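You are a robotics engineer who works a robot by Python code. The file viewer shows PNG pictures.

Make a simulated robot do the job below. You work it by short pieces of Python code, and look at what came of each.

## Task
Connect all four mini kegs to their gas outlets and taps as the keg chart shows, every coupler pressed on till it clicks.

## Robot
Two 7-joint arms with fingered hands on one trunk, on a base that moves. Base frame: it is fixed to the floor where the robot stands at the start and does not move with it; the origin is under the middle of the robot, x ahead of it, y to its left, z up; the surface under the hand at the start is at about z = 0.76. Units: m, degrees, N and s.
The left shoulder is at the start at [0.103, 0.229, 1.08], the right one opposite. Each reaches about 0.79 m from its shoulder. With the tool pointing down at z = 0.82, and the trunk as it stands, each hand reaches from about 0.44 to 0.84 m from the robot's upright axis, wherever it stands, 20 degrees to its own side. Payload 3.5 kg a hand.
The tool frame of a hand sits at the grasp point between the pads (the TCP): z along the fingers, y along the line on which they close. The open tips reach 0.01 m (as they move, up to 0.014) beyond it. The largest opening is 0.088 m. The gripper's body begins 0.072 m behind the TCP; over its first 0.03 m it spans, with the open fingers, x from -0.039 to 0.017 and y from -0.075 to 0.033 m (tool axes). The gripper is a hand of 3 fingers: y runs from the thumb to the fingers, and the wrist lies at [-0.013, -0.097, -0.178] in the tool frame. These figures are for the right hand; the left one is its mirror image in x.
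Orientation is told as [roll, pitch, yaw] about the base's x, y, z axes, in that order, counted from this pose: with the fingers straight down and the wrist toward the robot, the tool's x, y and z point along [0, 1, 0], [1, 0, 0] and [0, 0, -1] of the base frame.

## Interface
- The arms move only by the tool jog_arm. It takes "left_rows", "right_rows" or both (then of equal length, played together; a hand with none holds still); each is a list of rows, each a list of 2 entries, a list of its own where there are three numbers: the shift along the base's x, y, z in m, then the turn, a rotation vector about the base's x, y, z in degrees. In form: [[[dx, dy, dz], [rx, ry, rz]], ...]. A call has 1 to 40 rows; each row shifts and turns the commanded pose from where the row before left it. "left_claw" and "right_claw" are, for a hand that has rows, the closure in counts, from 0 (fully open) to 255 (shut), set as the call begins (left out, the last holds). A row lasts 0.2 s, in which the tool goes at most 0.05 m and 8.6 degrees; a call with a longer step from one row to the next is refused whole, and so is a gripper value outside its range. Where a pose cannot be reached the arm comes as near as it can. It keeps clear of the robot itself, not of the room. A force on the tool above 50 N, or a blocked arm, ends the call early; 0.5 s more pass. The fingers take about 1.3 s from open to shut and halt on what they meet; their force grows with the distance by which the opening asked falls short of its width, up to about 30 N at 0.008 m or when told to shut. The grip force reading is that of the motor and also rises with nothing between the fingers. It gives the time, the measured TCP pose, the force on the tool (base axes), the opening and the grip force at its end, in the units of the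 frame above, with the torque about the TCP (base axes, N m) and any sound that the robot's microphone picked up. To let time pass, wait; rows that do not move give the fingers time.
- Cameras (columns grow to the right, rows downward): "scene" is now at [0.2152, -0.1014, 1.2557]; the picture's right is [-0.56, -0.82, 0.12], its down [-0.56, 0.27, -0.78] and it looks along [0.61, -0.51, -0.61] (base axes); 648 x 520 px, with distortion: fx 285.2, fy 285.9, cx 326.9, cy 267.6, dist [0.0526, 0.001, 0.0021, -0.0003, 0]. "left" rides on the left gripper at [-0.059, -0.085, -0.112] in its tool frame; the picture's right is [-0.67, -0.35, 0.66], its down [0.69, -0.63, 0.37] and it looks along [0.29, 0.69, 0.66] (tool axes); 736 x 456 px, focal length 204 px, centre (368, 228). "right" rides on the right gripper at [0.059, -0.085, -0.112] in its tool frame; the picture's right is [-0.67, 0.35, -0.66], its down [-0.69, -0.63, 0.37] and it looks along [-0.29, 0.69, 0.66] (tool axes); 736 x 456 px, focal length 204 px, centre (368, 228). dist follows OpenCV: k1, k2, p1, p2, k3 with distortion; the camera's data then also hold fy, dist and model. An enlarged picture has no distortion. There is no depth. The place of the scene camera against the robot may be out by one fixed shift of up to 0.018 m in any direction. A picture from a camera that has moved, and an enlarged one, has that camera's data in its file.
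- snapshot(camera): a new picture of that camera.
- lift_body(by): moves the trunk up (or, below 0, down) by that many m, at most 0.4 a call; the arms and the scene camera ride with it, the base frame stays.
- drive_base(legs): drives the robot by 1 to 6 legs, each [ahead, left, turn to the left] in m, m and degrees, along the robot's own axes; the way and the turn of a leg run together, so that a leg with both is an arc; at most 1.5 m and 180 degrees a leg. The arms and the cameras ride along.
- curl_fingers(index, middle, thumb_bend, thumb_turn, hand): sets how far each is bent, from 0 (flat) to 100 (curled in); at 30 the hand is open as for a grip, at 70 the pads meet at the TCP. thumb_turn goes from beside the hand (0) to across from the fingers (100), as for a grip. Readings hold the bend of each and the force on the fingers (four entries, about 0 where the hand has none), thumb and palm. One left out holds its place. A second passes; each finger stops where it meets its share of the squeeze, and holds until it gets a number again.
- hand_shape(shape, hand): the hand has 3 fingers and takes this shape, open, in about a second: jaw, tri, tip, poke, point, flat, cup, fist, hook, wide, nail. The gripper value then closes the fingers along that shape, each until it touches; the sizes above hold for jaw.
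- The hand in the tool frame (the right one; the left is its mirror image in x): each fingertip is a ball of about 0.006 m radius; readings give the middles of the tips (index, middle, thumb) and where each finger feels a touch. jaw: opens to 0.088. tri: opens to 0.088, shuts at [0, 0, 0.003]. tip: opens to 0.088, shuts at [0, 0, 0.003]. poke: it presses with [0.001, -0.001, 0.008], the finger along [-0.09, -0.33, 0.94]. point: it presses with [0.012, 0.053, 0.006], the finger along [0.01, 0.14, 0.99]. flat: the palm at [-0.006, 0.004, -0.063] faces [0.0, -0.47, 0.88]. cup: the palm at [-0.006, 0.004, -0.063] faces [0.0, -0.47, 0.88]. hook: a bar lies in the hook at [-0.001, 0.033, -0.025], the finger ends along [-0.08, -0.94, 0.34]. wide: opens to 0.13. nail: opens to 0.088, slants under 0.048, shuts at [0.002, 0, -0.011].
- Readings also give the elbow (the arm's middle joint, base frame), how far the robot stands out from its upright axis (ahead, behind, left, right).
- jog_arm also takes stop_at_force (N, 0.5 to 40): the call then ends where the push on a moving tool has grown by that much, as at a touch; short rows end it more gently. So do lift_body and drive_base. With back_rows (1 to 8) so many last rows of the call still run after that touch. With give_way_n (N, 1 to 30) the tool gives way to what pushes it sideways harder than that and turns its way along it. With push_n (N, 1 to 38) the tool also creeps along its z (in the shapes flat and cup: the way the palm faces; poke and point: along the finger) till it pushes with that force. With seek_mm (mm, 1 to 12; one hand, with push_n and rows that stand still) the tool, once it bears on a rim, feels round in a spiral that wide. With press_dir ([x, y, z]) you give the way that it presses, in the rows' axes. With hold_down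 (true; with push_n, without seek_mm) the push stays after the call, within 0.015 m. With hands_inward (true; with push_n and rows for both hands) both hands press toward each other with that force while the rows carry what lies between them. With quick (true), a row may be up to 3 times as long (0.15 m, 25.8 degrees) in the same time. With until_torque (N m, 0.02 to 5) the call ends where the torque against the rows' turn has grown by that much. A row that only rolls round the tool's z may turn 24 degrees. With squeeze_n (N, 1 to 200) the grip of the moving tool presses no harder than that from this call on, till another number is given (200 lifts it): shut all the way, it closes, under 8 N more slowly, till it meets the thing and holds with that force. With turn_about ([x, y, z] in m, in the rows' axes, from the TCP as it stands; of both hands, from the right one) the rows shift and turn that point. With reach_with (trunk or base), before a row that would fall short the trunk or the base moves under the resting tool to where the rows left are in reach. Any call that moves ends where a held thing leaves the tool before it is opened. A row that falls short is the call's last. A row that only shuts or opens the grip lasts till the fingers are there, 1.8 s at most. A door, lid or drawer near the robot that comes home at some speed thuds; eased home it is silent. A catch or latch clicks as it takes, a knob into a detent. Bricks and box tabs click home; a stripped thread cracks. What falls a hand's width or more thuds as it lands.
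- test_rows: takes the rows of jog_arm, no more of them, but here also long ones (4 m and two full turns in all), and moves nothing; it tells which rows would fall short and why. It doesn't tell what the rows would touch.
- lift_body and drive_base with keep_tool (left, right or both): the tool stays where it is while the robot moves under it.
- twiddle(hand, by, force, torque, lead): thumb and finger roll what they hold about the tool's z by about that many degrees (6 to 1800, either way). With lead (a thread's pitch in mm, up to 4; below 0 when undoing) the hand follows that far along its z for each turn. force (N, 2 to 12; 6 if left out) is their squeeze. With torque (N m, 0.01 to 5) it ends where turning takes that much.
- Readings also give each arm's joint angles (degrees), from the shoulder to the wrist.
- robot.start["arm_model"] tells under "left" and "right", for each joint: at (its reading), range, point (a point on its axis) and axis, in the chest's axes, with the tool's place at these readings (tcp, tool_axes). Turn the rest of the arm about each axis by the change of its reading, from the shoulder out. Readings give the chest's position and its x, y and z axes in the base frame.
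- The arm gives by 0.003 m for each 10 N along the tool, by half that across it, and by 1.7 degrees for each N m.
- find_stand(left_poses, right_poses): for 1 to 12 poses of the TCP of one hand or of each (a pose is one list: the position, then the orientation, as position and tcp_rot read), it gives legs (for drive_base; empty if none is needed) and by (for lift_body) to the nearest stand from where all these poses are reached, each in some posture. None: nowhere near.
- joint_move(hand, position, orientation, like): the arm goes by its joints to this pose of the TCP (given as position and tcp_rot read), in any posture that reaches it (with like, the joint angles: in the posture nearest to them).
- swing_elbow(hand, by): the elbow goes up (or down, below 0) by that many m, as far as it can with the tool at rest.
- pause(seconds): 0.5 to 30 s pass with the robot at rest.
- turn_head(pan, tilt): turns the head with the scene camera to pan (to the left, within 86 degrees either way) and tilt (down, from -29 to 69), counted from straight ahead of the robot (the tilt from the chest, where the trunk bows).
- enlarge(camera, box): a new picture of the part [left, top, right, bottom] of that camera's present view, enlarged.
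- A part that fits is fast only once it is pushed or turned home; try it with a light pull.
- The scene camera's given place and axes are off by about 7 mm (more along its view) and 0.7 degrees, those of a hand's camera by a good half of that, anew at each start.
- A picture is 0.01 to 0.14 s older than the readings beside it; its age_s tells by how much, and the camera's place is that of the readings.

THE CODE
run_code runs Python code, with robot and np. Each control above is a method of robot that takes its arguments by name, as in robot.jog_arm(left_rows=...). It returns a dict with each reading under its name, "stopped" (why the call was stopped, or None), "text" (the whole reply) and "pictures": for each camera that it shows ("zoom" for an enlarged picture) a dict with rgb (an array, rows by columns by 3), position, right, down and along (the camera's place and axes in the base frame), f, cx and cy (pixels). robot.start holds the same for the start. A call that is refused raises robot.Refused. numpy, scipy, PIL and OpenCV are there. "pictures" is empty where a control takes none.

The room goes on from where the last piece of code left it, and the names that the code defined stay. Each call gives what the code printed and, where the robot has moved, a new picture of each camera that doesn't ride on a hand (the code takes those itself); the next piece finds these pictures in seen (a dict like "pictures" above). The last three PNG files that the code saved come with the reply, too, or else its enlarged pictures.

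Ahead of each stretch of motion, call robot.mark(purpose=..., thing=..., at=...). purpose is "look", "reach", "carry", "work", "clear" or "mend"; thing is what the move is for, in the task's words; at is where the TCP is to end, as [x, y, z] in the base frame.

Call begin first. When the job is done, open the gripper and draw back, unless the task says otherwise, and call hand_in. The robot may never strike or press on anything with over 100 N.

Request:
begin()

```text
The code runs in /workdir/runs/start0.
t: 0.0
left_position: [0.4204, -0.0591, 1.2278]
left_tcp_rot: [0.1, -0.3, 0.1]
left_ft_force: [0.3, 0.0, -0.2]
left_moment: [-0.01, 0.0, 0.03]
left_opening: 0.0875
left_finger_force: 0.1
left_shape: jaw
left_bend: [30.0, 30.0, 30.0, 97.0]
left_finger forces: [0.0, 0.0, 0.0, 0.1, 0.0, 0.0]
left_fingertips: [[-0.0052, 0.0494, 0.002], [0.0087, 0.0503, 0.0033], [-0.0001, -0.05, 0.0015]]
left_joint angles: [157.7, 45.2, -83.4, 89.3, 145.2, -113.6, 116.3]
left_elbow: [0.2774, 0.2627, 1.3282]
right_position: [0.313, -0.438, 1.2029]
right_tcp_rot: [0.1, -0.5, 0.1]
right_ft_force: [0.1, 0.3, -0.1]
right_moment: [0.0, 0.01, 0.01]
right_opening: 0.0874
right_finger_force: 0.0
right_shape: jaw
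right_bend: [30.0, 30.0, 30.0, 97.0]
right_finger forces: [0.0, 0.0, 0.1, 0.0, 0.1, 0.0]
right_fingertips: [[0.0051, 0.0489, 0.0021], [-0.0089, 0.0499, 0.003], [-0.0004, -0.0496, 0.0007]]
right_joint angles: [-38.8, 103.2, 117.0, 105.3, 165.1, -145.5, 87.5]
right_elbow: [0.0928, -0.5272, 1.1537]
trunk travel left (down, up): [-0.14, 0.315]
robot x, y, heading: [-0.0006, -0.0043, -0.1]
stands out: [0.485, 0.239, 0.282, 0.621]
chest position: [0.0438, -0.0285, 1.0605]
chest axes: [[0.9669, 0.0063, -0.2549], [0.0006, 0.9996, 0.0271], [0.255, -0.0264, 0.9666]]
head pan, tilt: [-35.3, 25.0]
at 0 s; pictures: scene
```

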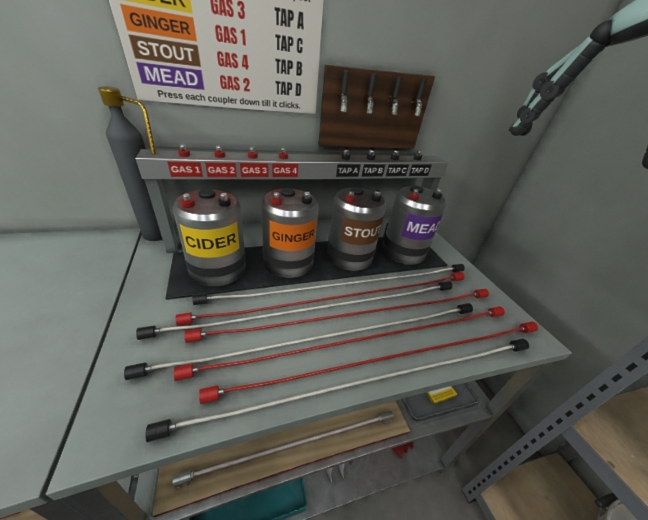

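```python
import json
from PIL import Image
s=robot.start
print(s.keys())
for k,v in s.items():
    if k not in('pictures','text'): print(k,v)
p=s['pictures']['scene']
print({k:v for k,v in p.items() if k!='rgb'})
a=robot.enlarge(camera='scene',box=[100,0,340,130])
b=robot.enlarge(camera='scene',box=[150,130,460,300])
c=robot.enlarge(camera='scene',box=[110,250,560,460])
```

```text
dict_keys(['stopped', 'text', 't', 'left_position', 'left_tcp_rot', 'left_ft_force', 'left_moment', 'left_opening', 'left_finger_force', 'left_shape', 'left_bend', 'left_finger forces', 'left_fingertips', 'left_joint angles', 'left_elbow', 'right_position', 'right_tcp_rot', 'right_ft_force', 'right_moment', 'right_opening', 'right_finger_force', 'right_shape', 'right_bend', 'right_finger forces', 'right_fingertips', 'right_joint angles', 'right_elbow', 'trunk travel left (down, up)', 'robot x, y, heading', 'stands out', 'chest position', 'chest axes', 'head pan, tilt', 'pictures', 'arm_model'])
stopped None
t 0.0
left_position [0.4204, -0.0591, 1.2278]
left_tcp_rot [0.1, -0.3, 0.1]
left_ft_force [0.3, 0.0, -0.2]
left_moment [-0.01, 0.0, 0.03]
left_opening 0.0875
left_finger_force 0.1
left_shape jaw
left_bend [30.0, 30.0, 30.0, 97.0]
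left_finger forces [0.0, 0.0, 0.0, 0.1, 0.0, 0.0]
left_fingertips [[-0.0052, 0.0494, 0.002], [0.0087, 0.0503, 0.0033], [-0.0001, -0.05, 0.0015]]
left_joint angles [157.7, 45.2, -83.4, 89.3, 145.2, -113.6, 116.3]
left_elbow [0.2774, 0.2627, 1.3282]
right_position [0.313, -0.438, 1.2029]
right_tcp_rot [0.1, -0.5, 0.1]
right_ft_force [0.1, 0.3, -0.1]
right_moment [0.0, 0.01, 0.01]
right_opening 0.0874
right_finger_force 0.0
right_shape jaw
right_bend [30.0, 30.0, 30.0, 97.0]
right_finger forces [0.0, 0.0, 0.1, 0.0, 0.1, 0.0]
right_fingertips [[0.0051, 0.0489, 0.0021], [-0.0089, 0.0499, 0.003], [-0.0004, -0.0496, 0.0007]]
right_joint angles [-38.8, 103.2, 117.0, 105.3, 165.1, -145.5, 87.5]
right_elbow [0.0928, -0.5272, 1.1537]
trunk travel left (down, up) [-0.14, 0.315]
robot x, y, heading [-0.0006, -0.0043, -0.1]
stands out [0.485, 0.239, 0.282, 0.621]
chest position [0.0438, -0.0285, 1.0605]
chest axes [[0.9669, 0.0063, -0.2549], [0.0006, 0.9996, 0.0271], [0.255, -0.0264, 0.9666]]
head pan, tilt [-35.3, 25.0]
arm_model {'left': {'at': [157.74, 45.22, -83.44, 89.3, 145.16, -113.62, 116.33], 'range': [[-66.0, 170.0], [-23.0, 147.0], [-147.0, 147.0], [2.0, 144.0], [-164.0, 164.0], [-164.0, 164.0], [-172.0, 172.0]], 'point': [[0.045, 0.2012, -0.0084], [0.0531, 0.2582, 0.0267], [0.0836, 0.2789, 0.1092], [0.1568, 0.2991, 0.3079], [0.1729, 0.2173, 0.3554], [0.1863, 0.0287, 0.4004], [0.2296, 0.0265, 0.3665]], 'axis': [[-0.0074, -0.9627, -0.2703], [-0.9252, -0.0959, 0.3671], [-0.3383, -0.2293, -0.9127], [0.9388, -0.0153, -0.3441], [-0.069, 0.9704, -0.2315], [-0.8687, 0.377, -0.3214], [-0.7867, 0.0393, 0.6161]], 'slides': [False, False, False, False, False, False, False], 'tcp': [0.3255, 0.0071, 0.2543], 'tool_axes': [[0.0101, 0.9987, -0.0508], [0.9664, 0.0033, 0.257], [0.2568, -0.0517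, -0.9651]]}, 'right': {'at': [-38.8, 103.18, 116.97, 105.29, 165.11, -145.46, 87.46], 'range': [[-66.0, 170.0], [-23.0, 147.0], [-147.0, 147.0], [2.0, 144.0], [-164.0, 164.0], [-164.0, 164.0], [-172.0, 172.0]], 'point': [[0.0426, -0.1446, 0.0007], [0.0297, -0.2105, 0.0067], [0.0252, -0.2974, 0.0309], [0.0207, -0.4929, 0.1147], [0.0405, -0.4723, 0.2063], [0.082, -0.3756, 0.3697], [0.1254, -0.3778, 0.336]], 'axis': [[-0.0058, -0.9472, 0.3205], [-0.7764, 0.2062, 0.5955], [-0.0498, -0.9621, 0.2683], [-0.9769, 0.1028, 0.1873], [0.2136, 0.4975, 0.8407], [0.9259, -0.0288, 0.3768], [0.7886, -0.0405, -0.6135]], 'slides': [False, False, False, False, False, False, False], 'tcp': [0.2219, -0.372, 0.2228], 'tool_axes': [[0.0108, 0.9986, -0.052], [0.9656, 0.0031, 0.26], [0.2598, -0.053, -0.9642]]}}
{'position': array([ 0.2152, -0.1014,  1.2557]), 'right': array([-0.5588, -0.8198,  0.125 ]), 'down': array([-0.5645,  0.2656, -0.7816]), 'along': array([ 0.6075, -0.5073, -0.6112]), 'f': 285.2, 'cx': 326.9, 'cy': 267.6, 'fy': 285.9, 'dist': array([ 0.0526,  0.001 ,  0.0021, -0.0003,  0.    ]), 'model': 'radial', 'age_s': 0.041}
at 0 s; pictures: 002_zoom.png, 003_zoom.png, 004_zoom.png
```

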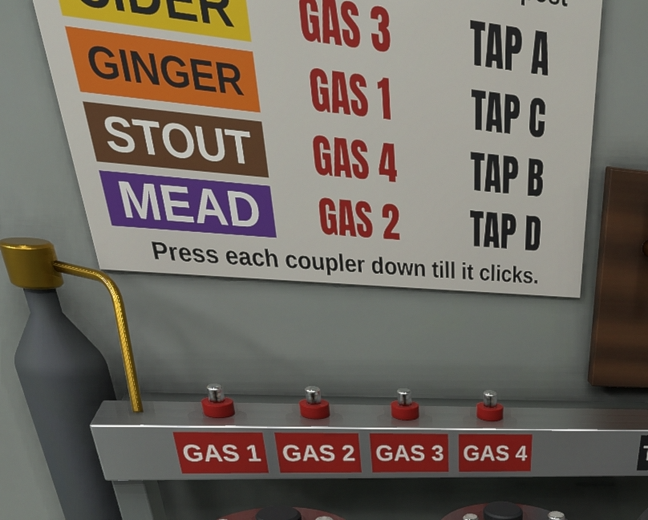

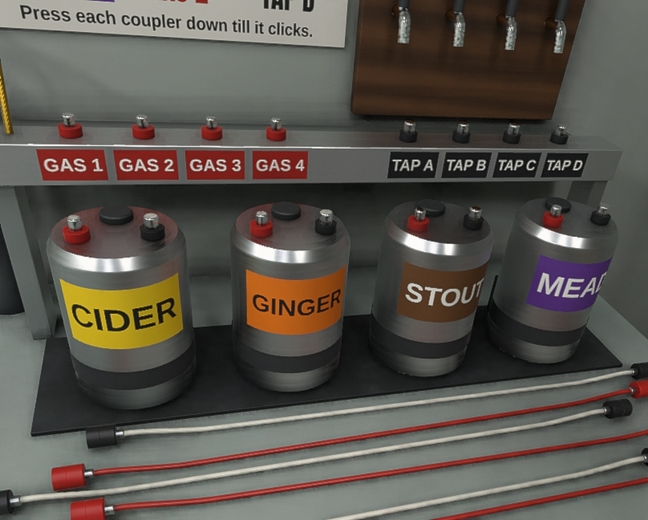

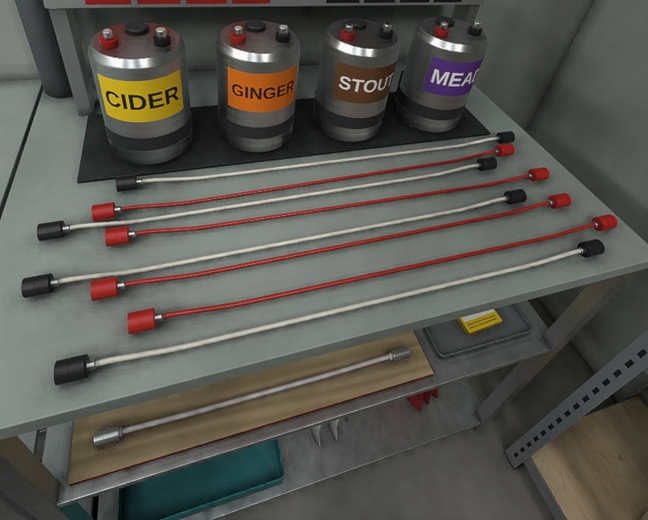

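```python
import pickle, cv2
P0=robot.start['pictures']['scene']
L0=robot.snapshot(camera='left')['pictures']['left']
R0=robot.snapshot(camera='right')['pictures']['right']
robot.mark(purpose='look',thing='keg chart',at=[0.313,-0.438,1.2029])
r=robot.turn_head(pan=-25,tilt=0)
print(r['text'])
P1=r['pictures']['scene'] if r['pictures'] else robot.snapshot(camera='scene')['pictures']['scene']
Image.fromarray(L0['rgb']).save('l0.png');Image.fromarray(R0['rgb']).save('r0.png')
```

```text
t: 1.3
left_position: [0.4205, -0.0596, 1.2253]
left_tcp_rot: [0.3, -0.4, 0.2]
left_ft_force: [0.3, -0.3, -0.2]
left_moment: [0.02, -0.02, -0.08]
left_opening: 0.0875
left_finger_force: 0.1
left_shape: jaw
left_bend: [30.0, 30.0, 30.0, 97.0]
left_finger forces: [0.0, 0.0, 0.0, 0.0, 0.0, 0.0]
left_fingertips: [[-0.0052, 0.0494, 0.002], [0.0087, 0.0503, 0.0033], [-0.0001, -0.05, 0.0015]]
left_joint angles: [157.9, 45.3, -83.5, 89.6, 145.1, -113.6, 116.5]
left_elbow: [0.2748, 0.2609, 1.3257]
right_position: [0.3127, -0.4382, 1.2025]
right_tcp_rot: [0.2, -0.6, 0.1]
right_ft_force: [0.1, 0.3, -0.2]
right_moment: [0.01, 0.01, 0.01]
right_opening: 0.0875
right_finger_force: 0.0
right_shape: jaw
right_bend: [30.0, 30.0, 30.0, 97.0]
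right_finger forces: [0.0, 0.0, 0.0, 0.0, 0.1, 0.0]
right_fingertips: [[0.0051, 0.0489, 0.0021], [-0.0089, 0.0499, 0.003], [-0.0004, -0.0496, 0.0007]]
right_joint angles: [-39.3, 102.9, 117.4, 105.5, 164.8, -144.9, 87.0]
right_elbow: [0.0921, -0.526, 1.1498]
trunk travel left (down, up): [-0.14, 0.315]
robot x, y, heading: [-0.0007, -0.0046, -0.2]
stands out: [0.485, 0.238, 0.282, 0.621]
chest position: [0.044, -0.0287, 1.0605]
chest axes: [[0.9669, 0.006, -0.2552], [0.001, 0.9996, 0.0271], [0.2553, -0.0264, 0.9665]]
head pan, tilt: [-25.0, -0.1]
at 1 s; pictures: scene, l0.png, r0.png
```

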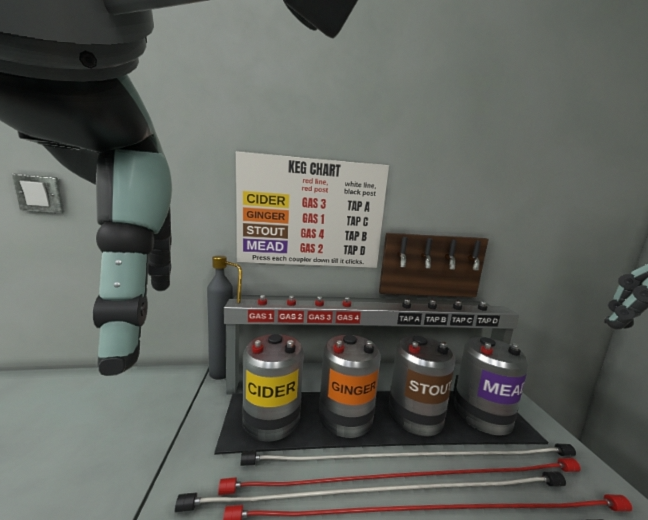

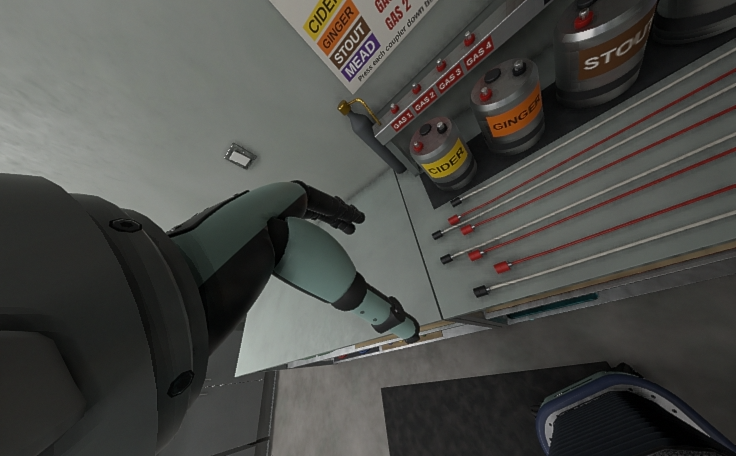

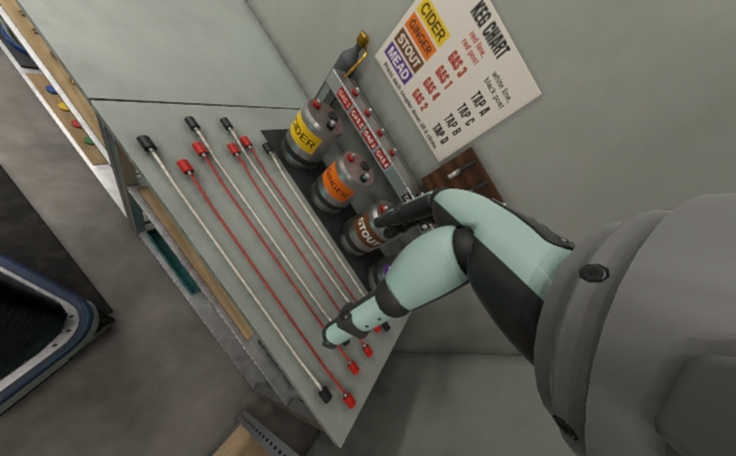

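```python
print({k:v for k,v in P1.items() if k!='rgb'})
print({k:v for k,v in L0.items() if k!='rgb'})
print({k:v for k,v in R0.items() if k!='rgb'})
a=robot.enlarge(camera='scene',box=[225,140,405,280])
b=robot.enlarge(camera='scene',box=[235,280,385,390])
c=robot.enlarge(camera='scene',box=[385,280,535,390])
Z1b=b['pictures']['zoom'];Z1c=c['pictures']['zoom']
print({k:v for k,v in Z1b.items() if k!='rgb'})
```

```text
{'position': array([ 0.239 , -0.0851,  1.3032]), 'right': array([-0.4092, -0.9086,  0.0832]), 'down': array([-0.2542,  0.0259, -0.9668]), 'along': array([ 0.8763, -0.4168, -0.2415]), 'f': 285.2, 'cx': 326.9, 'cy': 267.6, 'fy': 285.9, 'dist': array([ 0.0526,  0.001 ,  0.0021, -0.0003,  0.    ]), 'model': 'radial', 'age_s': 0.027}
{'position': array([ 0.3366, -0.1183,  1.3402]), 'right': array([-0.3431, -0.6689, -0.6594]), 'down': array([-0.63  ,  0.6846, -0.3667]), 'along': array([ 0.6966,  0.2896, -0.6564]), 'f': 203.7, 'cx': 368.0, 'cy': 228.0, 'age_s': 0.04}
{'position': array([ 0.226 , -0.3786,  1.3153]), 'right': array([ 0.3449, -0.67  ,  0.6574]), 'down': array([-0.6241, -0.6868, -0.3726]), 'along': array([ 0.7011, -0.2818, -0.655 ]), 'f': 203.7, 'cx': 368.0, 'cy': 228.0, 'age_s': 0.025}
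{'position': array([ 0.239 , -0.0851,  1.3032]), 'right': array([-0.4092, -0.9086,  0.0832]), 'down': array([-0.2542,  0.0259, -0.9668]), 'along': array([ 0.8763, -0.4168, -0.2415]), 'f': 1237.5, 'cx': 396.4, 'cy': -28.6, 'age_s': 0.027}
at 1 s; pictures: 010_zoom.png, 011_zoom.png, 012_zoom.png
```

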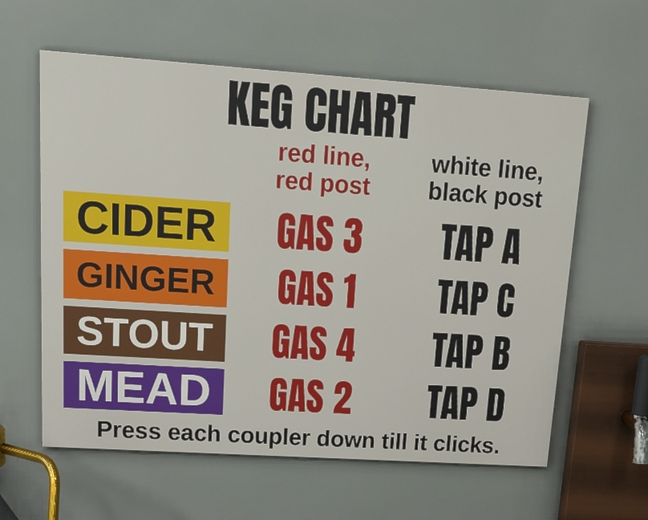

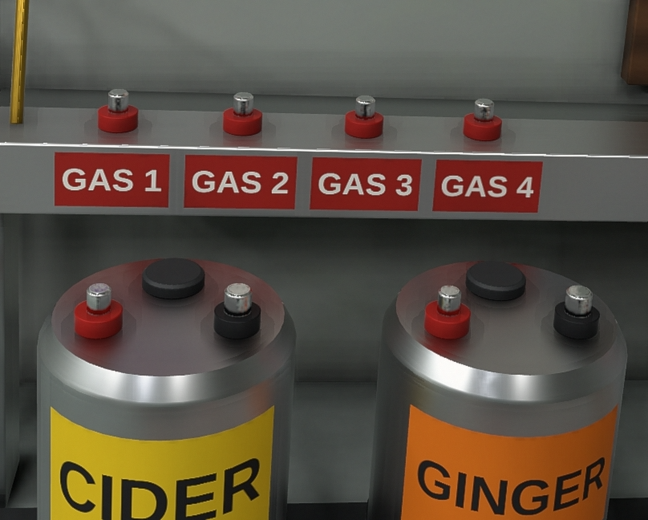

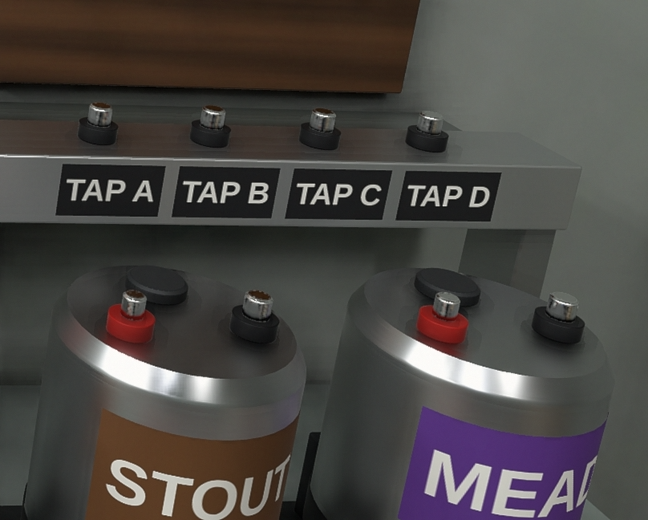

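```python
open('/workdir/h.py','w').write('''
import numpy as np, cv2
from PIL import Image, ImageDraw
from scipy.spatial.transform import Rotation as Rot
def ray(p,u,v):
    fy=p.get('fy',p['f'])
    if 'dist' in p and p['dist'] is not None:
        K=np.array([[p['f'],0,p['cx']],[0,fy,p['cy']],[0,0,1.]])
        x,y=cv2.undistortPoints(np.array([[[u,v]]],float),K,np.array(p['dist'],float))[0,0]
    else:
        x,y=(u-p['cx'])/p['f'],(v-p['cy'])/fy
    d=np.array(p['right'])*x+np.array(p['down'])*y+np.array(p['along'])
    return np.array(p['position'],float),d/np.linalg.norm(d)
def onz(p,u,v,z):
    o,d=ray(p,u,v); return o+d*(z-o[2])/d[2]
def proj(p,X):
    X=np.atleast_2d(np.array(X,float))-np.array(p['position'])
    c=np.stack([X@np.array(p['right']),X@np.array(p['down']),X@np.array(p['along'])],1)
    x=c[:,0]/c[:,2];y=c[:,1]/c[:,2]
    if 'dist' in p and p['dist'] is not None:
        k1,k2,p1,p2,k3=p['dist'];r2=x*x+y*y;q=1+k1*r2+k2*r2**2+k3*r2**3
        x,y=x*q+2*p1*x*y+p2*(r2+2*x*x),y*q+p1*(r2+2*y*y)+2*p2*x*y
    return np.stack([x*p['f']+p['cx'],y*p.get('fy',p['f'])+p['cy']],1).squeeze()
def tri(obs):
    A=np.zeros((3,3));b=np.zeros(3);R=[]
    for p,u,v in obs:
        o,d=ray(p,u,v);M=np.eye(3)-np.outer(d,d);A+=M;b+=M@o;R.append((M,o))
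    X=np.linalg.solve(A,b)
    return X,[round(float(np.linalg.norm(M@(X-o))),4) for M,o in R]
R0m=np.array([[0,1,0],[1,0,0],[0,0,-1.]]).T
def rpy2R(rpy): return Rot.from_euler('xyz',rpy,degrees=True).as_matrix()@R0m
def R2rpy(R): return Rot.from_matrix(R@R0m.T).as_euler('xyz',degrees=True)
def save(p,name,scale=1):
    im=Image.fromarray(p['rgb'] if isinstance(p,dict) else p)
    if scale!=1: im=im.resize((int(im.width*scale),int(im.height*scale)),Image.LANCZOS)
    im.save(name)
np.set_printoptions(precision=4,suppress=True,linewidth=160)
''')
exec(open('/workdir/h.py').read())
def zoom(cam,box): return robot.enlarge(camera=cam,box=[int(b) for b in box])['pictures']['zoom']
ZL1=zoom('left',[375,10,555,150])
ZR1=zoom('right',[280,70,440,240])
ZR2=zoom('right',[125,100,285,200])
for z in (ZL1,ZR1,ZR2): print(z['rgb'].shape,z['f'],z['cx'],z['cy'])
```

```text
(456, 736, 3) 663.6 52.1 710.1
(456, 736, 3) 546.5 389.5 423.8
(456, 736, 3) 929.0 1111.3 583.7
at 1 s; pictures: 013_zoom.png, 014_zoom.png, 015_zoom.png
```

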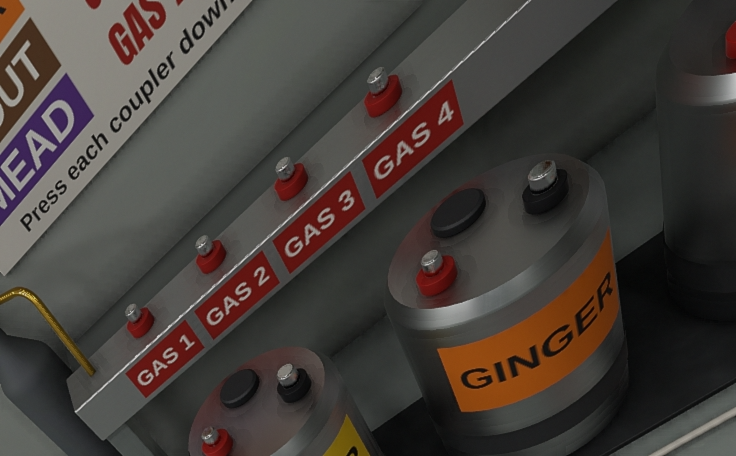

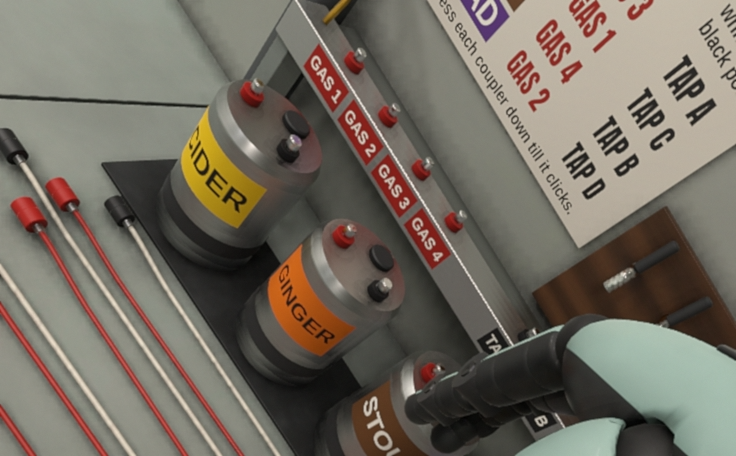

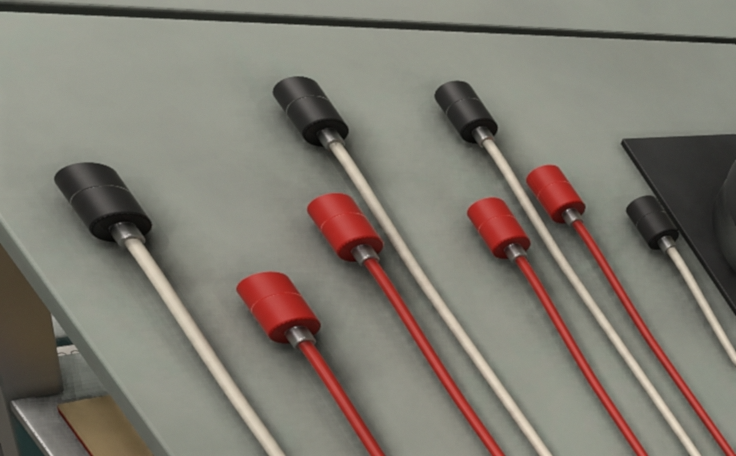

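```python
G={'g1':[(Z1b,118,92),(ZL1,131,308),(ZR1,361,52)],
'g2':[(Z1b,243,96),(ZL1,203,240),(ZR1,396,107)],
'g3':[(Z1b,365,99),(ZL1,284,162),(ZR1,430,161)],
'g4':[(Z1b,484,102),(ZL1,377,73),(ZR1,463,213)],
'cider_r':[(Z1b,98,288),(ZL1,209,432),(ZR1,258,85)],
'cider_b':[(Z1b,237,288),(ZL1,285,370),(ZR1,296,141)],
'ginger_r':[(Z1b,449,290),(ZL1,431,257),(ZR1,351,229)],
'ginger_b':[(Z1b,579,290),(ZL1,541,169),(ZR1,387,283)]}
for k,o in G.items():
    print(k,tri(o), tri(o[1:])[0])
C={'w1':[(P0,159,431),(ZR2,103,200),(L0,481,291)],
'r1':[(P0,209,394),(ZR2,278,307),(L0,502,267)],
'r2':[(P0,183,372),(ZR2,345,227),(L0,475,255)],
'w2':[(P0,135,371),(ZR2,311,110),(L0,446,259)],
'r3':[(P0,193,335),(ZR2,498,228),(L0,467,230)],
'w3':[(P0,146,332),(ZR2,465,111),(L0,437,236)],
'r4':[(P0,184,319),(ZR2,555,193),(L0,453,220)],
'w4':[(P0,200,299),(ZR2,652,221),(L0,455,203)]}
for k,o in C.items():
    print(k,tri(o), tri(o[1:])[0])
for k,(u,v) in dict(w1=(520,345),r1=(529,327),r2=(496,312),w2=(465,308),r3=(481,293),w3=(445,286),r4=(458,276),w4=(458,268)).items(): print(k,onz(P0,u,v,0.775))
for u,v in [(50,499),(571,353),(141,230),(444,232),(166,299),(172,253)]: print(onz(P0,u,v,0.76))
```

```text
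g1 (array([ 0.9381, -0.2392,  1.0396]), [0.0017, 0.0024, 0.0031]) [ 0.9426 -0.2385  1.0372]
g2 (array([ 0.9171, -0.3104,  1.0394]), [0.0019, 0.0019, 0.0024]) [ 0.9216 -0.3101  1.0369]
g3 (array([ 0.8951, -0.3813,  1.0401]), [0.0024, 0.0022, 0.0024]) [ 0.9005 -0.3815  1.0369]
g4 (array([ 0.8701, -0.4502,  1.0422]), [0.003, 0.0027, 0.0021]) [ 0.8767 -0.451   1.0383]
cider_r (array([ 0.8094, -0.2037,  0.9824]), [0.0021, 0.0021, 0.0034]) [ 0.8131 -0.2027  0.979 ]
cider_b (array([ 0.7904, -0.2704,  0.9831]), [0.0022, 0.0022, 0.0026]) [ 0.7948 -0.2697  0.9796]
ginger_r (array([ 0.7547, -0.3742,  0.9847]), [0.0033, 0.0029, 0.0029]) [ 0.7605 -0.3743  0.9796]
ginger_b (array([ 0.7338, -0.4401,  0.9863]), [0.0039, 0.0036, 0.0023]) [ 0.7407 -0.4411  0.9804]
w1 (array([ 0.489 , -0.0531,  0.7693]), [0.0051, 0.0025, 0.004]) [ 0.4905 -0.0524  0.7719]
r1 (array([ 0.5049, -0.1285,  0.7704]), [0.0038, 0.0019, 0.0036]) [ 0.5067 -0.127   0.7701]
r2 (array([ 0.5679, -0.1031,  0.7688]), [0.0038, 0.002, 0.0037]) [ 0.5695 -0.1017  0.7691]
w2 (array([ 0.6109, -0.0376,  0.7679]), [0.0044, 0.0021, 0.0038]) [ 0.6126 -0.0361  0.7686]
r3 (array([ 0.6369, -0.1366,  0.7717]), [0.0038, 0.0015, 0.0033]) [ 0.6398 -0.1345  0.7695]
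w3 (array([ 0.6878, -0.0641,  0.77  ]), [0.005, 0.0013, 0.004]) [ 0.6927 -0.0602  0.7656]
r4 (array([ 0.6911, -0.1308,  0.7693]), [0.0061, 0.0022, 0.0051]) [ 0.6956 -0.1277  0.7669]
w4 (array([ 0.7327, -0.1729,  0.7703]), [0.0063, 0.0016, 0.0051]) [ 0.7393 -0.1694  0.7651]
w1 [ 0.2748 -0.7419  0.775 ]
r1 [ 0.2918 -0.8196  0.775 ]
r2 [ 0.3592 -0.7921  0.775 ]
w2 [ 0.406  -0.7293  0.775 ]
r3 [ 0.4201 -0.8237  0.775 ]
w3 [ 0.4852 -0.7536  0.775 ]
r4 [ 0.4962 -0.8287  0.775 ]
w4 [ 0.5207 -0.8634  0.775 ]
[0.4759 0.0614 0.76  ]
[ 0.2063 -0.8507  0.76  ]
[ 1.0868 -0.1174  0.76  ]
[ 0.6963 -1.0359  0.76  ]
[ 0.7708 -0.1172  0.76  ]
[ 0.9414 -0.1654  0.76  ]
at 1 s; pictures: none, as the robot has not moved
```

```python
robot.mark(purpose='look',thing='room beside the bench',at=[0.313,-0.438,1.2029])
r=robot.turn_head(pan=-70,tilt=42)
P2=r['pictures']['scene'] if r['pictures'] else robot.snapshot(camera='scene')['pictures']['scene']
print({k:v for k,v in P2.items() if k!='rgb'})
th=np.radians(-17.3);U=np.array([np.cos(th),np.sin(th),0]);V=np.array([-np.sin(th),np.cos(th),0]);Zz=np.array([0,0,1.])
def uv(X): X=np.array(X);return np.array([X@U,X@V,X[2]])
print('rack foot',uv(onz(P0,470,497,0)))
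for px in [(540,410),(580,378),(620,370),(660,380),(538,440)]: print(px,onz(L0,*px,0.25),onz(L0,*px,0.1))
for px in [(110,318),(95,300),(0,258),(0,410),(95,330)]: print(px,onz(R0,*px,0.25),onz(R0,*px,0.1))
```

```text
{'position': array([ 0.1499, -0.1312,  1.2384]), 'right': array([-0.9083, -0.3493,  0.2302]), 'down': array([-0.4113,  0.6456, -0.6435]), 'along': array([ 0.0761, -0.6792, -0.73  ]), 'f': 285.2, 'cx': 326.9, 'cy': 267.6, 'fy': 285.9, 'dist': array([ 0.0526,  0.001 ,  0.0021, -0.0003,  0.    ]), 'model': 'radial', 'age_s': 0.042}
rack foot [ 0.3658 -0.7903  0.    ]
(540, 410) [0.2262 0.1198 0.25  ] [0.211  0.1525 0.1   ]
(580, 378) [ 0.2525 -0.0523  0.25  ] [ 0.2409 -0.0433  0.1   ]
(620, 370) [ 0.2312 -0.1566  0.25  ] [ 0.2167 -0.1618  0.1   ]
(660, 380) [ 0.1823 -0.2104  0.25  ] [ 0.1611 -0.2231  0.1   ]
(538, 440) [0.1682 0.1864 0.25  ] [0.145  0.2283 0.1   ]
(110, 318) [ 0.2186 -0.2088  0.25  ] [ 0.2176 -0.1849  0.1   ]
(95, 300) [ 0.2377 -0.1401  0.25  ] [ 0.2393 -0.1065  0.1   ]
(0, 258) [0.2182 0.0859 0.25  ] [0.2171 0.1514 0.1   ]
(0, 410) [-0.0088 -0.2244  0.25  ] [-0.0419 -0.2027  0.1   ]
(95, 330) [ 0.1805 -0.2102  0.25  ] [ 0.174  -0.1865  0.1   ]
at 3 s; pictures: scene
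```

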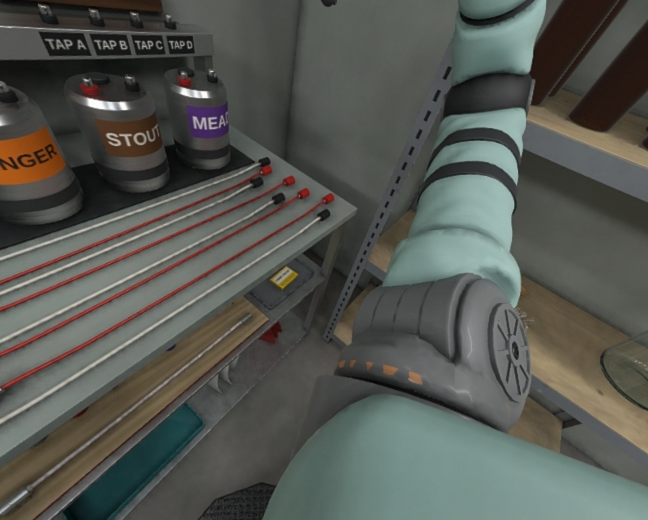

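```python
print(uv(tri([(P0,470,497),(P2,328,339)])[0]),tri([(P0,470,497),(P2,328,339)]))
print('foot',uv(onz(P2,328,339,0)))
def onv(p,u_,v_,vv):
    o,d=ray(p,u_,v_); t=(vv-o@V)/(d@V); return o+t*d
for px in [(328,339),(372,250),(447,62),(530,125),(648,172),(532,360),(648,450),(560,440)]: print(px,uv(onv(P2,*px,-0.79)))
print('corner',uv(tri([(P0,571,353),(P2,357,210)])[0]))
for k,a,b in [('w1',(520,345),(324,215)),('r1',(529,327),(327,199)),('r2',(496,312),(303,193)),('w2',(465,308),(278,198)),('r3',(481,293),(289,180)),('w3',(445,286),(257,182)),('r4',(458,276),(266,170)),('w4',(458,268),(264,161))]:
    print(k,uv(onz(P0,*a,0.772)),uv(onz(P2,*b,0.772)))
ZP2=zoom('scene',[240,145,350,235])
ZP2b=zoom('scene',[20,0,240,130])
save(R0,'r0.png',1.5)
```

```text
[ 0.369  -0.8209 -0.057 ] (array([ 0.1082, -0.8935, -0.057 ]), [0.0041, 0.0041])
foot [ 0.3582 -0.7846  0.    ]
(328, 339) [ 0.3595 -0.79   -0.0094]
(372, 250) [ 0.3615 -0.79    0.6212]
(447, 62) [ 0.3984 -0.79    1.1297]
(530, 125) [ 0.1998 -0.79    1.094 ]
(648, 172) [ 0.0083 -0.79    1.0975]
(532, 360) [-0.1675 -0.79    0.6262]
(648, 450) [-0.4543 -0.79    0.6002]
(560, 440) [-0.3877 -0.79    0.4365]
corner [ 0.4524 -0.7622  0.7464]
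w1 [ 0.4845 -0.6303  0.772 ] [ 0.4783 -0.6204  0.772 ]
r1 [ 0.5241 -0.6999  0.772 ] [ 0.5179 -0.6837  0.772 ]
r2 [ 0.5807 -0.6533  0.772 ] [ 0.5755 -0.6452  0.772 ]
w2 [ 0.6068 -0.579   0.772 ] [ 0.5982 -0.5696  0.772 ]
r3 [ 0.6486 -0.6655  0.772 ] [ 0.6403 -0.6569  0.772 ]
w3 [ 0.6902 -0.5786  0.772 ] [ 0.68   -0.5719  0.772 ]
r4 [ 0.7232 -0.6474  0.772 ] [ 0.7104 -0.6345  0.772 ]
w4 [ 0.7571 -0.6735  0.772 ] [ 0.7482 -0.6629  0.772 ]
at 3 s; pictures: r0.png
```

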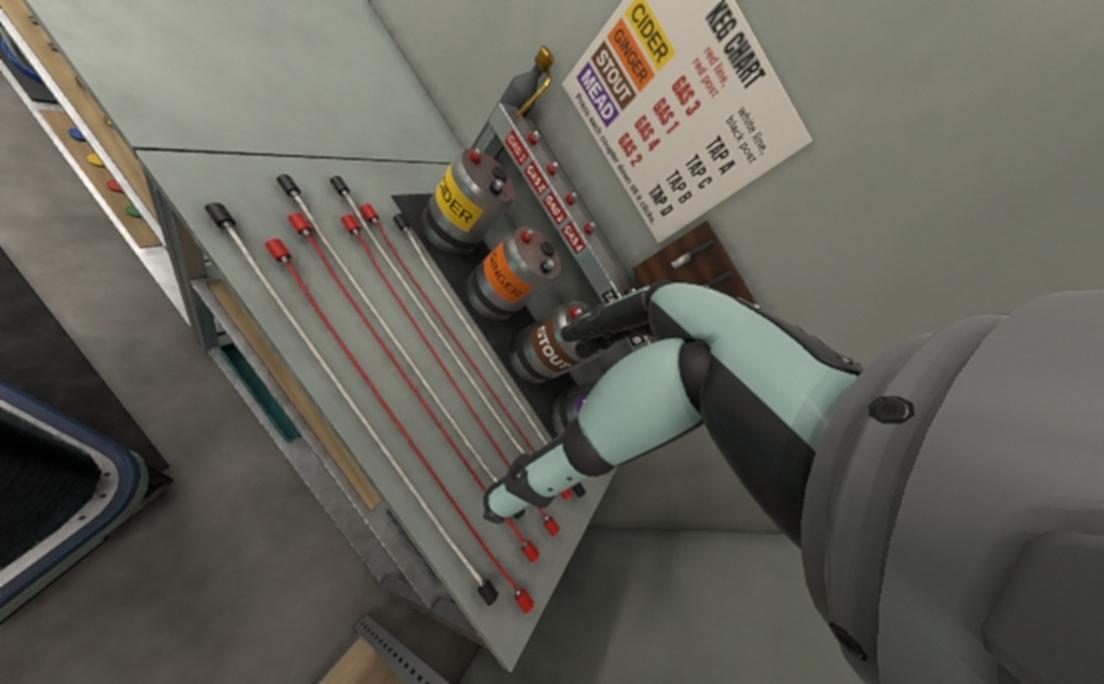

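```python
open('/workdir/k.py','w').write('''
from scipy.optimize import least_squares
AM=robot.start['arm_model']
def rotm(a,t):
    a=a/np.linalg.norm(a);K=np.array([[0,-a[2],a[1]],[a[2],0,-a[0]],[-a[1],a[0],0]])
    return np.eye(3)+np.sin(t)*K+(1-np.cos(t))*K@K
AMn={h:dict(at=np.array(AM[h]['at']),pt=np.array(AM[h]['point']),ax=np.array(AM[h]['axis']),tcp=np.array(AM[h]['tcp']),R=np.array(AM[h]['tool_axes']).T,rg=np.array(AM[h]['range'])) for h in AM}
def fk(h,q):
    m=AMn[h];R=np.eye(3);t=np.zeros(3);pts=[];axs=[]
    for i in range(7):
        p=m['pt'][i];a=m['ax'][i]
        pts.append(R@p+t);axs.append(R@a)
        Ri=rotm(a,np.radians(q[i]-m['at'][i]))
        t=R@(p-Ri@p)+t;R=R@Ri
    return R@m['tcp']+t,R@m['R'],np.array(pts),np.array(axs)
def chest(r): return np.array(r['chest position']),np.array(r['chest axes']).T
def ik(h,p,R,q0,ch,it=60,wq=0.0,qref=None):
    c,Rc=ch;p=Rc.T@(np.array(p)-c);R=Rc.T@R;q=np.array(q0,float);rg=AMn[h]['rg']
    for k in range(it):
        x,Rx,pts,axs=fk(h,q)
        e=np.r_[p-x,0.3*Rot.from_matrix(R@Rx.T).as_rotvec()]
        if np.linalg.norm(e)<3e-4: break
        J=np.vstack([np.cross(axs,x-pts).T,0.3*axs.T])
        n=np.linalg.norm(e)
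        if n>0.08:e=e*0.08/n
        fr=np.ones(7,bool)
        for _ in range(3):
            Jf=J*fr
            dq=Jf.T@np.linalg.solve(Jf@Jf.T+4e-4*np.eye(6),e)
            qn=q+np.degrees(dq);bad=((qn<rg[:,0]+2)|(qn>rg[:,1]-2))&fr
            if not bad.any():break
            fr&=~bad
        q=np.clip(qn,rg[:,0]+2,rg[:,1]-2)
    x,Rx,pts,axs=fk(h,q)
    return q,np.linalg.norm(p-x),np.degrees(Rot.from_matrix(R@Rx.T).magnitude()),(pts@Rc.T+c)
''')
exec(open('/workdir/k.py').read())
print(r['text'])
for h in('left','right'):
    x,Rx,pts,axs=fk(h,r[h+'_joint angles']);c,Rc=chest(r)
    print(h,Rc@x+c,R2rpy(Rc@Rx));print(pts@Rc.T+c)
    x,Rx,pts,axs=fk(h,np.zeros(7));print(x,pts,axs,Rx)
t=robot.test_rows(right_rows=[[[0.2,0,-0.2],[0,0,0]]])
print(t)
```

```text
t: 2.8
left_position: [0.4204, -0.0598, 1.2254]
left_tcp_rot: [0.3, -0.4, 0.2]
left_ft_force: [-1.0, 1.5, 0.0]
left_moment: [-0.02, -0.04, 0.0]
left_opening: 0.0875
left_finger_force: 0.1
left_shape: jaw
left_bend: [30.0, 30.0, 30.0, 97.0]
left_finger forces: [0.0, 0.1, 0.0, 0.0, 0.1, 0.0]
left_fingertips: [[-0.0052, 0.0494, 0.002], [0.0087, 0.0503, 0.0033], [-0.0001, -0.05, 0.0015]]
left_joint angles: [157.9, 45.3, -83.5, 89.6, 145.1, -113.6, 116.5]
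left_elbow: [0.2748, 0.2609, 1.3257]
right_position: [0.3126, -0.4383, 1.2025]
right_tcp_rot: [0.2, -0.6, 0.1]
right_ft_force: [-0.5, -0.4, -0.5]
right_moment: [0.0, 0.03, -0.02]
right_opening: 0.0875
right_finger_force: 0.0
right_shape: jaw
right_bend: [30.0, 30.0, 30.0, 97.0]
right_finger forces: [0.1, 0.1, 0.1, 0.0, 0.1, 0.0]
right_fingertips: [[0.0051, 0.0489, 0.0021], [-0.0089, 0.0499, 0.003], [-0.0004, -0.0496, 0.0007]]
right_joint angles: [-39.3, 102.9, 117.4, 105.5, 164.8, -144.9, 87.0]
right_elbow: [0.0921, -0.526, 1.1498]
trunk travel left (down, up): [-0.14, 0.315]
robot x, y, heading: [-0.0007, -0.0045, -0.2]
stands out: [0.485, 0.238, 0.282, 0.621]
chest position: [0.0439, -0.0289, 1.0605]
chest axes: [[0.9669, 0.0061, -0.2551], [0.0009, 0.9996, 0.0272], [0.2552, -0.0266, 0.9665]]
head pan, tilt: [-69.9, 41.9]
left [ 0.4227 -0.0263  1.2234] [-1.3137 -0.308   0.1569]
[[ 0.0854  0.1727  1.0464]
 [ 0.1022  0.2288  1.0798]
 [ 0.1526  0.2476  1.1525]
 [ 0.2736  0.2632  1.3267]
 [ 0.301   0.18    1.366 ]
 [ 0.3248 -0.0098  1.4004]
 [ 0.3581 -0.0107  1.3566]]
[ 0.0137  0.2354 -0.7968] [[ 0.045   0.2012 -0.0084]
 [ 0.0454  0.2686 -0.0101]
 [ 0.0452  0.2662 -0.1005]
 [ 0.0736  0.2605 -0.3112]
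 [ 0.0444  0.2582 -0.4026]
 [ 0.0439  0.2531 -0.5969]
 [ 0.0438  0.2517 -0.6519]] [[-0.0074 -0.9627 -0.2703]
 [ 0.9999 -0.0069 -0.0026]
 [ 0.0027  0.0262  0.9997]
 [-0.0069 -0.9996  0.0262]
 [ 0.0026  0.0262  0.9997]
 [-0.0047 -0.8525  0.5227]
 [ 0.0025  0.0262  0.9997]] [[ 0.0069  0.7971 -0.6038]
 [ 0.9997 -0.0213 -0.0167]
 [-0.0262 -0.6034 -0.797 ]]
right [ 0.3144 -0.4054  1.2086] [-1.3859 -0.4205  0.1506]
[[ 0.0851 -0.1732  1.0464]
 [ 0.074  -0.2393  1.0538]
 [ 0.0754 -0.3269  1.0758]
 [ 0.0914 -0.5248  1.1521]
 [ 0.134  -0.5066  1.2361]
 [ 0.2163 -0.4141  1.386 ]
 [ 0.2497 -0.4151  1.3423]]
[ 0.0103 -0.2197 -0.7847] [[ 0.0426 -0.1446  0.0007]
 [ 0.0421 -0.212   0.0025]
 [ 0.0419 -0.2143 -0.0878]
 [ 0.0702 -0.2201 -0.2986]
 [ 0.041  -0.2222 -0.3899]
 [ 0.0405 -0.2273 -0.5842]
 [ 0.0403 -0.2288 -0.6392]] [[-0.0058 -0.9472  0.3205]
 [-0.9999  0.0069  0.0025]
 [-0.0028 -0.0263 -0.9997]
 [-0.0069 -0.9996  0.0263]
 [-0.0027 -0.0263 -0.9996]
 [-0.0074 -0.8788 -0.4773]
 [-0.0029 -0.0262 -0.9996]] [[ 0.0069  0.7969 -0.6041]
 [ 0.9996 -0.0213 -0.0167]
 [-0.0262 -0.6038 -0.7967]]
{'stopped': None, 'text': 'every row is in reach\nright fingertips at the last pose, as now bent (base frame): [[0.562, -0.432, 1.001], [0.563, -0.446, 1.0], [0.463, -0.437, 1.001]]', 'every row is in reach': '', 'right fingertips at the last pose, as now bent (base frame)': [[0.562, -0.432, 1.001], [0.563, -0.446, 1.0], [0.463, -0.437, 1.001]], 'pictures': {}}
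at 3 s; pictures: scene
```

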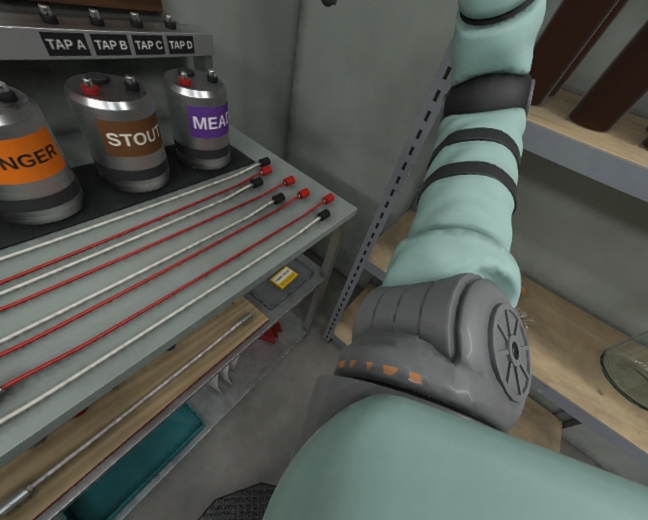

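```python
c0,Rc0=chest(robot.start)
Tl=Rot.from_euler('x',1.56,degrees=True).as_matrix()
for h in AMn:
    m=AMn[h];a=AM[h]
    f=lambda p:(Rc0.T@(Tl@(Rc0@np.array(p)+c0)-c0)); g=lambda v:Rc0.T@Tl@Rc0@np.array(v)
    m['pt']=np.array([f(p) for p in a['point']]);m['ax']=np.array([g(p) for p in a['axis']]);m['tcp']=f(a['tcp']);m['R']=np.array([g(v) for v in a['tool_axes']]).T
    x,Rx,pts,axs=fk(h,r[h+'_joint angles']);c,Rc=chest(r);print(h,Rc@x+c,r[h+'_position'],R2rpy(Rc@Rx));print(m['pt'][:2])
S=np.array([U,V,Zz]).T   # station->base
def W(u,v,z): return S@np.array([u,v,z])
def Rz(a): return Rot.from_euler('z',a,degrees=True).as_matrix()
def Ry(a): return Rot.from_euler('y',a,degrees=True).as_matrix()
def Rx_(a): return Rot.from_euler('x',a,degrees=True).as_matrix()
sg={'right':1,'left':-1}
def Rpick(h,a=25,b=0,yaw=0):
    # a: lean over the hose; b: turn about coupler axis (+ = wrist farther from robot)
    return S@Rz(yaw)@Ry(b)@Rx_(-sg[h]*a)@R0m
def Rplug(h,a=25,yaw=0):
    # tool z ahead and a deg down, yaw + = fingers toward the robot's middle
    z=np.array([np.cos(np.radians(a)),0,-np.sin(np.radians(a))]);y=np.array([0,-sg[h],0.]);x=np.cross(y,z)
    return S@Rz(sg[h]*yaw)@np.array([x,y,z]).T
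for h in sg:
    m=np.array([-sg[h]*np.cos(np.radians(25)),0,np.sin(np.radians(25))])
    print(h,S.T@Rpick(h)@m,S.T@Rplug(h)@m)
def pose(p,R): return [float(x) for x in p]+[float(x) for x in R2rpy(R)]
LP=[pose(W(0.971,v,1.045),Rplug('left',25,15)) for v in (0.052,-0.17)]
RP=[pose(W(0.971,v,1.045),Rplug('right',25,15)) for v in (-0.096,-0.567)]
print(robot.find_stand(left_poses=LP,right_poses=RP)['text'])
LP2=[pose(W(0.484,0.096,0.772),Rpick('left')),pose(W(0.756,0.057,0.772),Rpick('left'))]
RP2=[pose(W(0.484,-0.627,0.772),Rpick('right')),pose(W(0.756,-0.67,0.772),Rpick('right'))]
print(robot.find_stand(left_poses=LP2,right_poses=RP2)['text'])
print(robot.find_stand(left_poses=LP+LP2,right_poses=RP+RP2)['text'])
print(robot.find_stand(left_poses=LP+LP2[1:],right_poses=RP+RP2[1:])['text'])
save(P0,'p0.png',2)
```

```text
left [ 0.4226 -0.0596  1.2222] [0.4204, -0.0598, 1.2254] [ 0.2464 -0.3126  0.1481]
[[ 0.0437  0.1728 -0.0035]
 [ 0.0514  0.2289  0.0331]]
right [ 0.3144 -0.4382  1.1972] [0.3126, -0.4383, 1.2025] [ 0.1741 -0.4248  0.1388]
[[ 0.0437 -0.1731 -0.0035]
 [ 0.0313 -0.2393  0.0008]]
right [ 0. -1. -0.] [-0. -0. -1.]
left [-0.  1. -0.] [-0. -0. -1.]
legs: None
by: None
legs: [[0.0, -0.15, 0.0], [0.0, 0.0, -15.0]]
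by: -0.1
legs: None
by: None
legs: None
by: None
at 3 s; pictures: scene, p0.png
```

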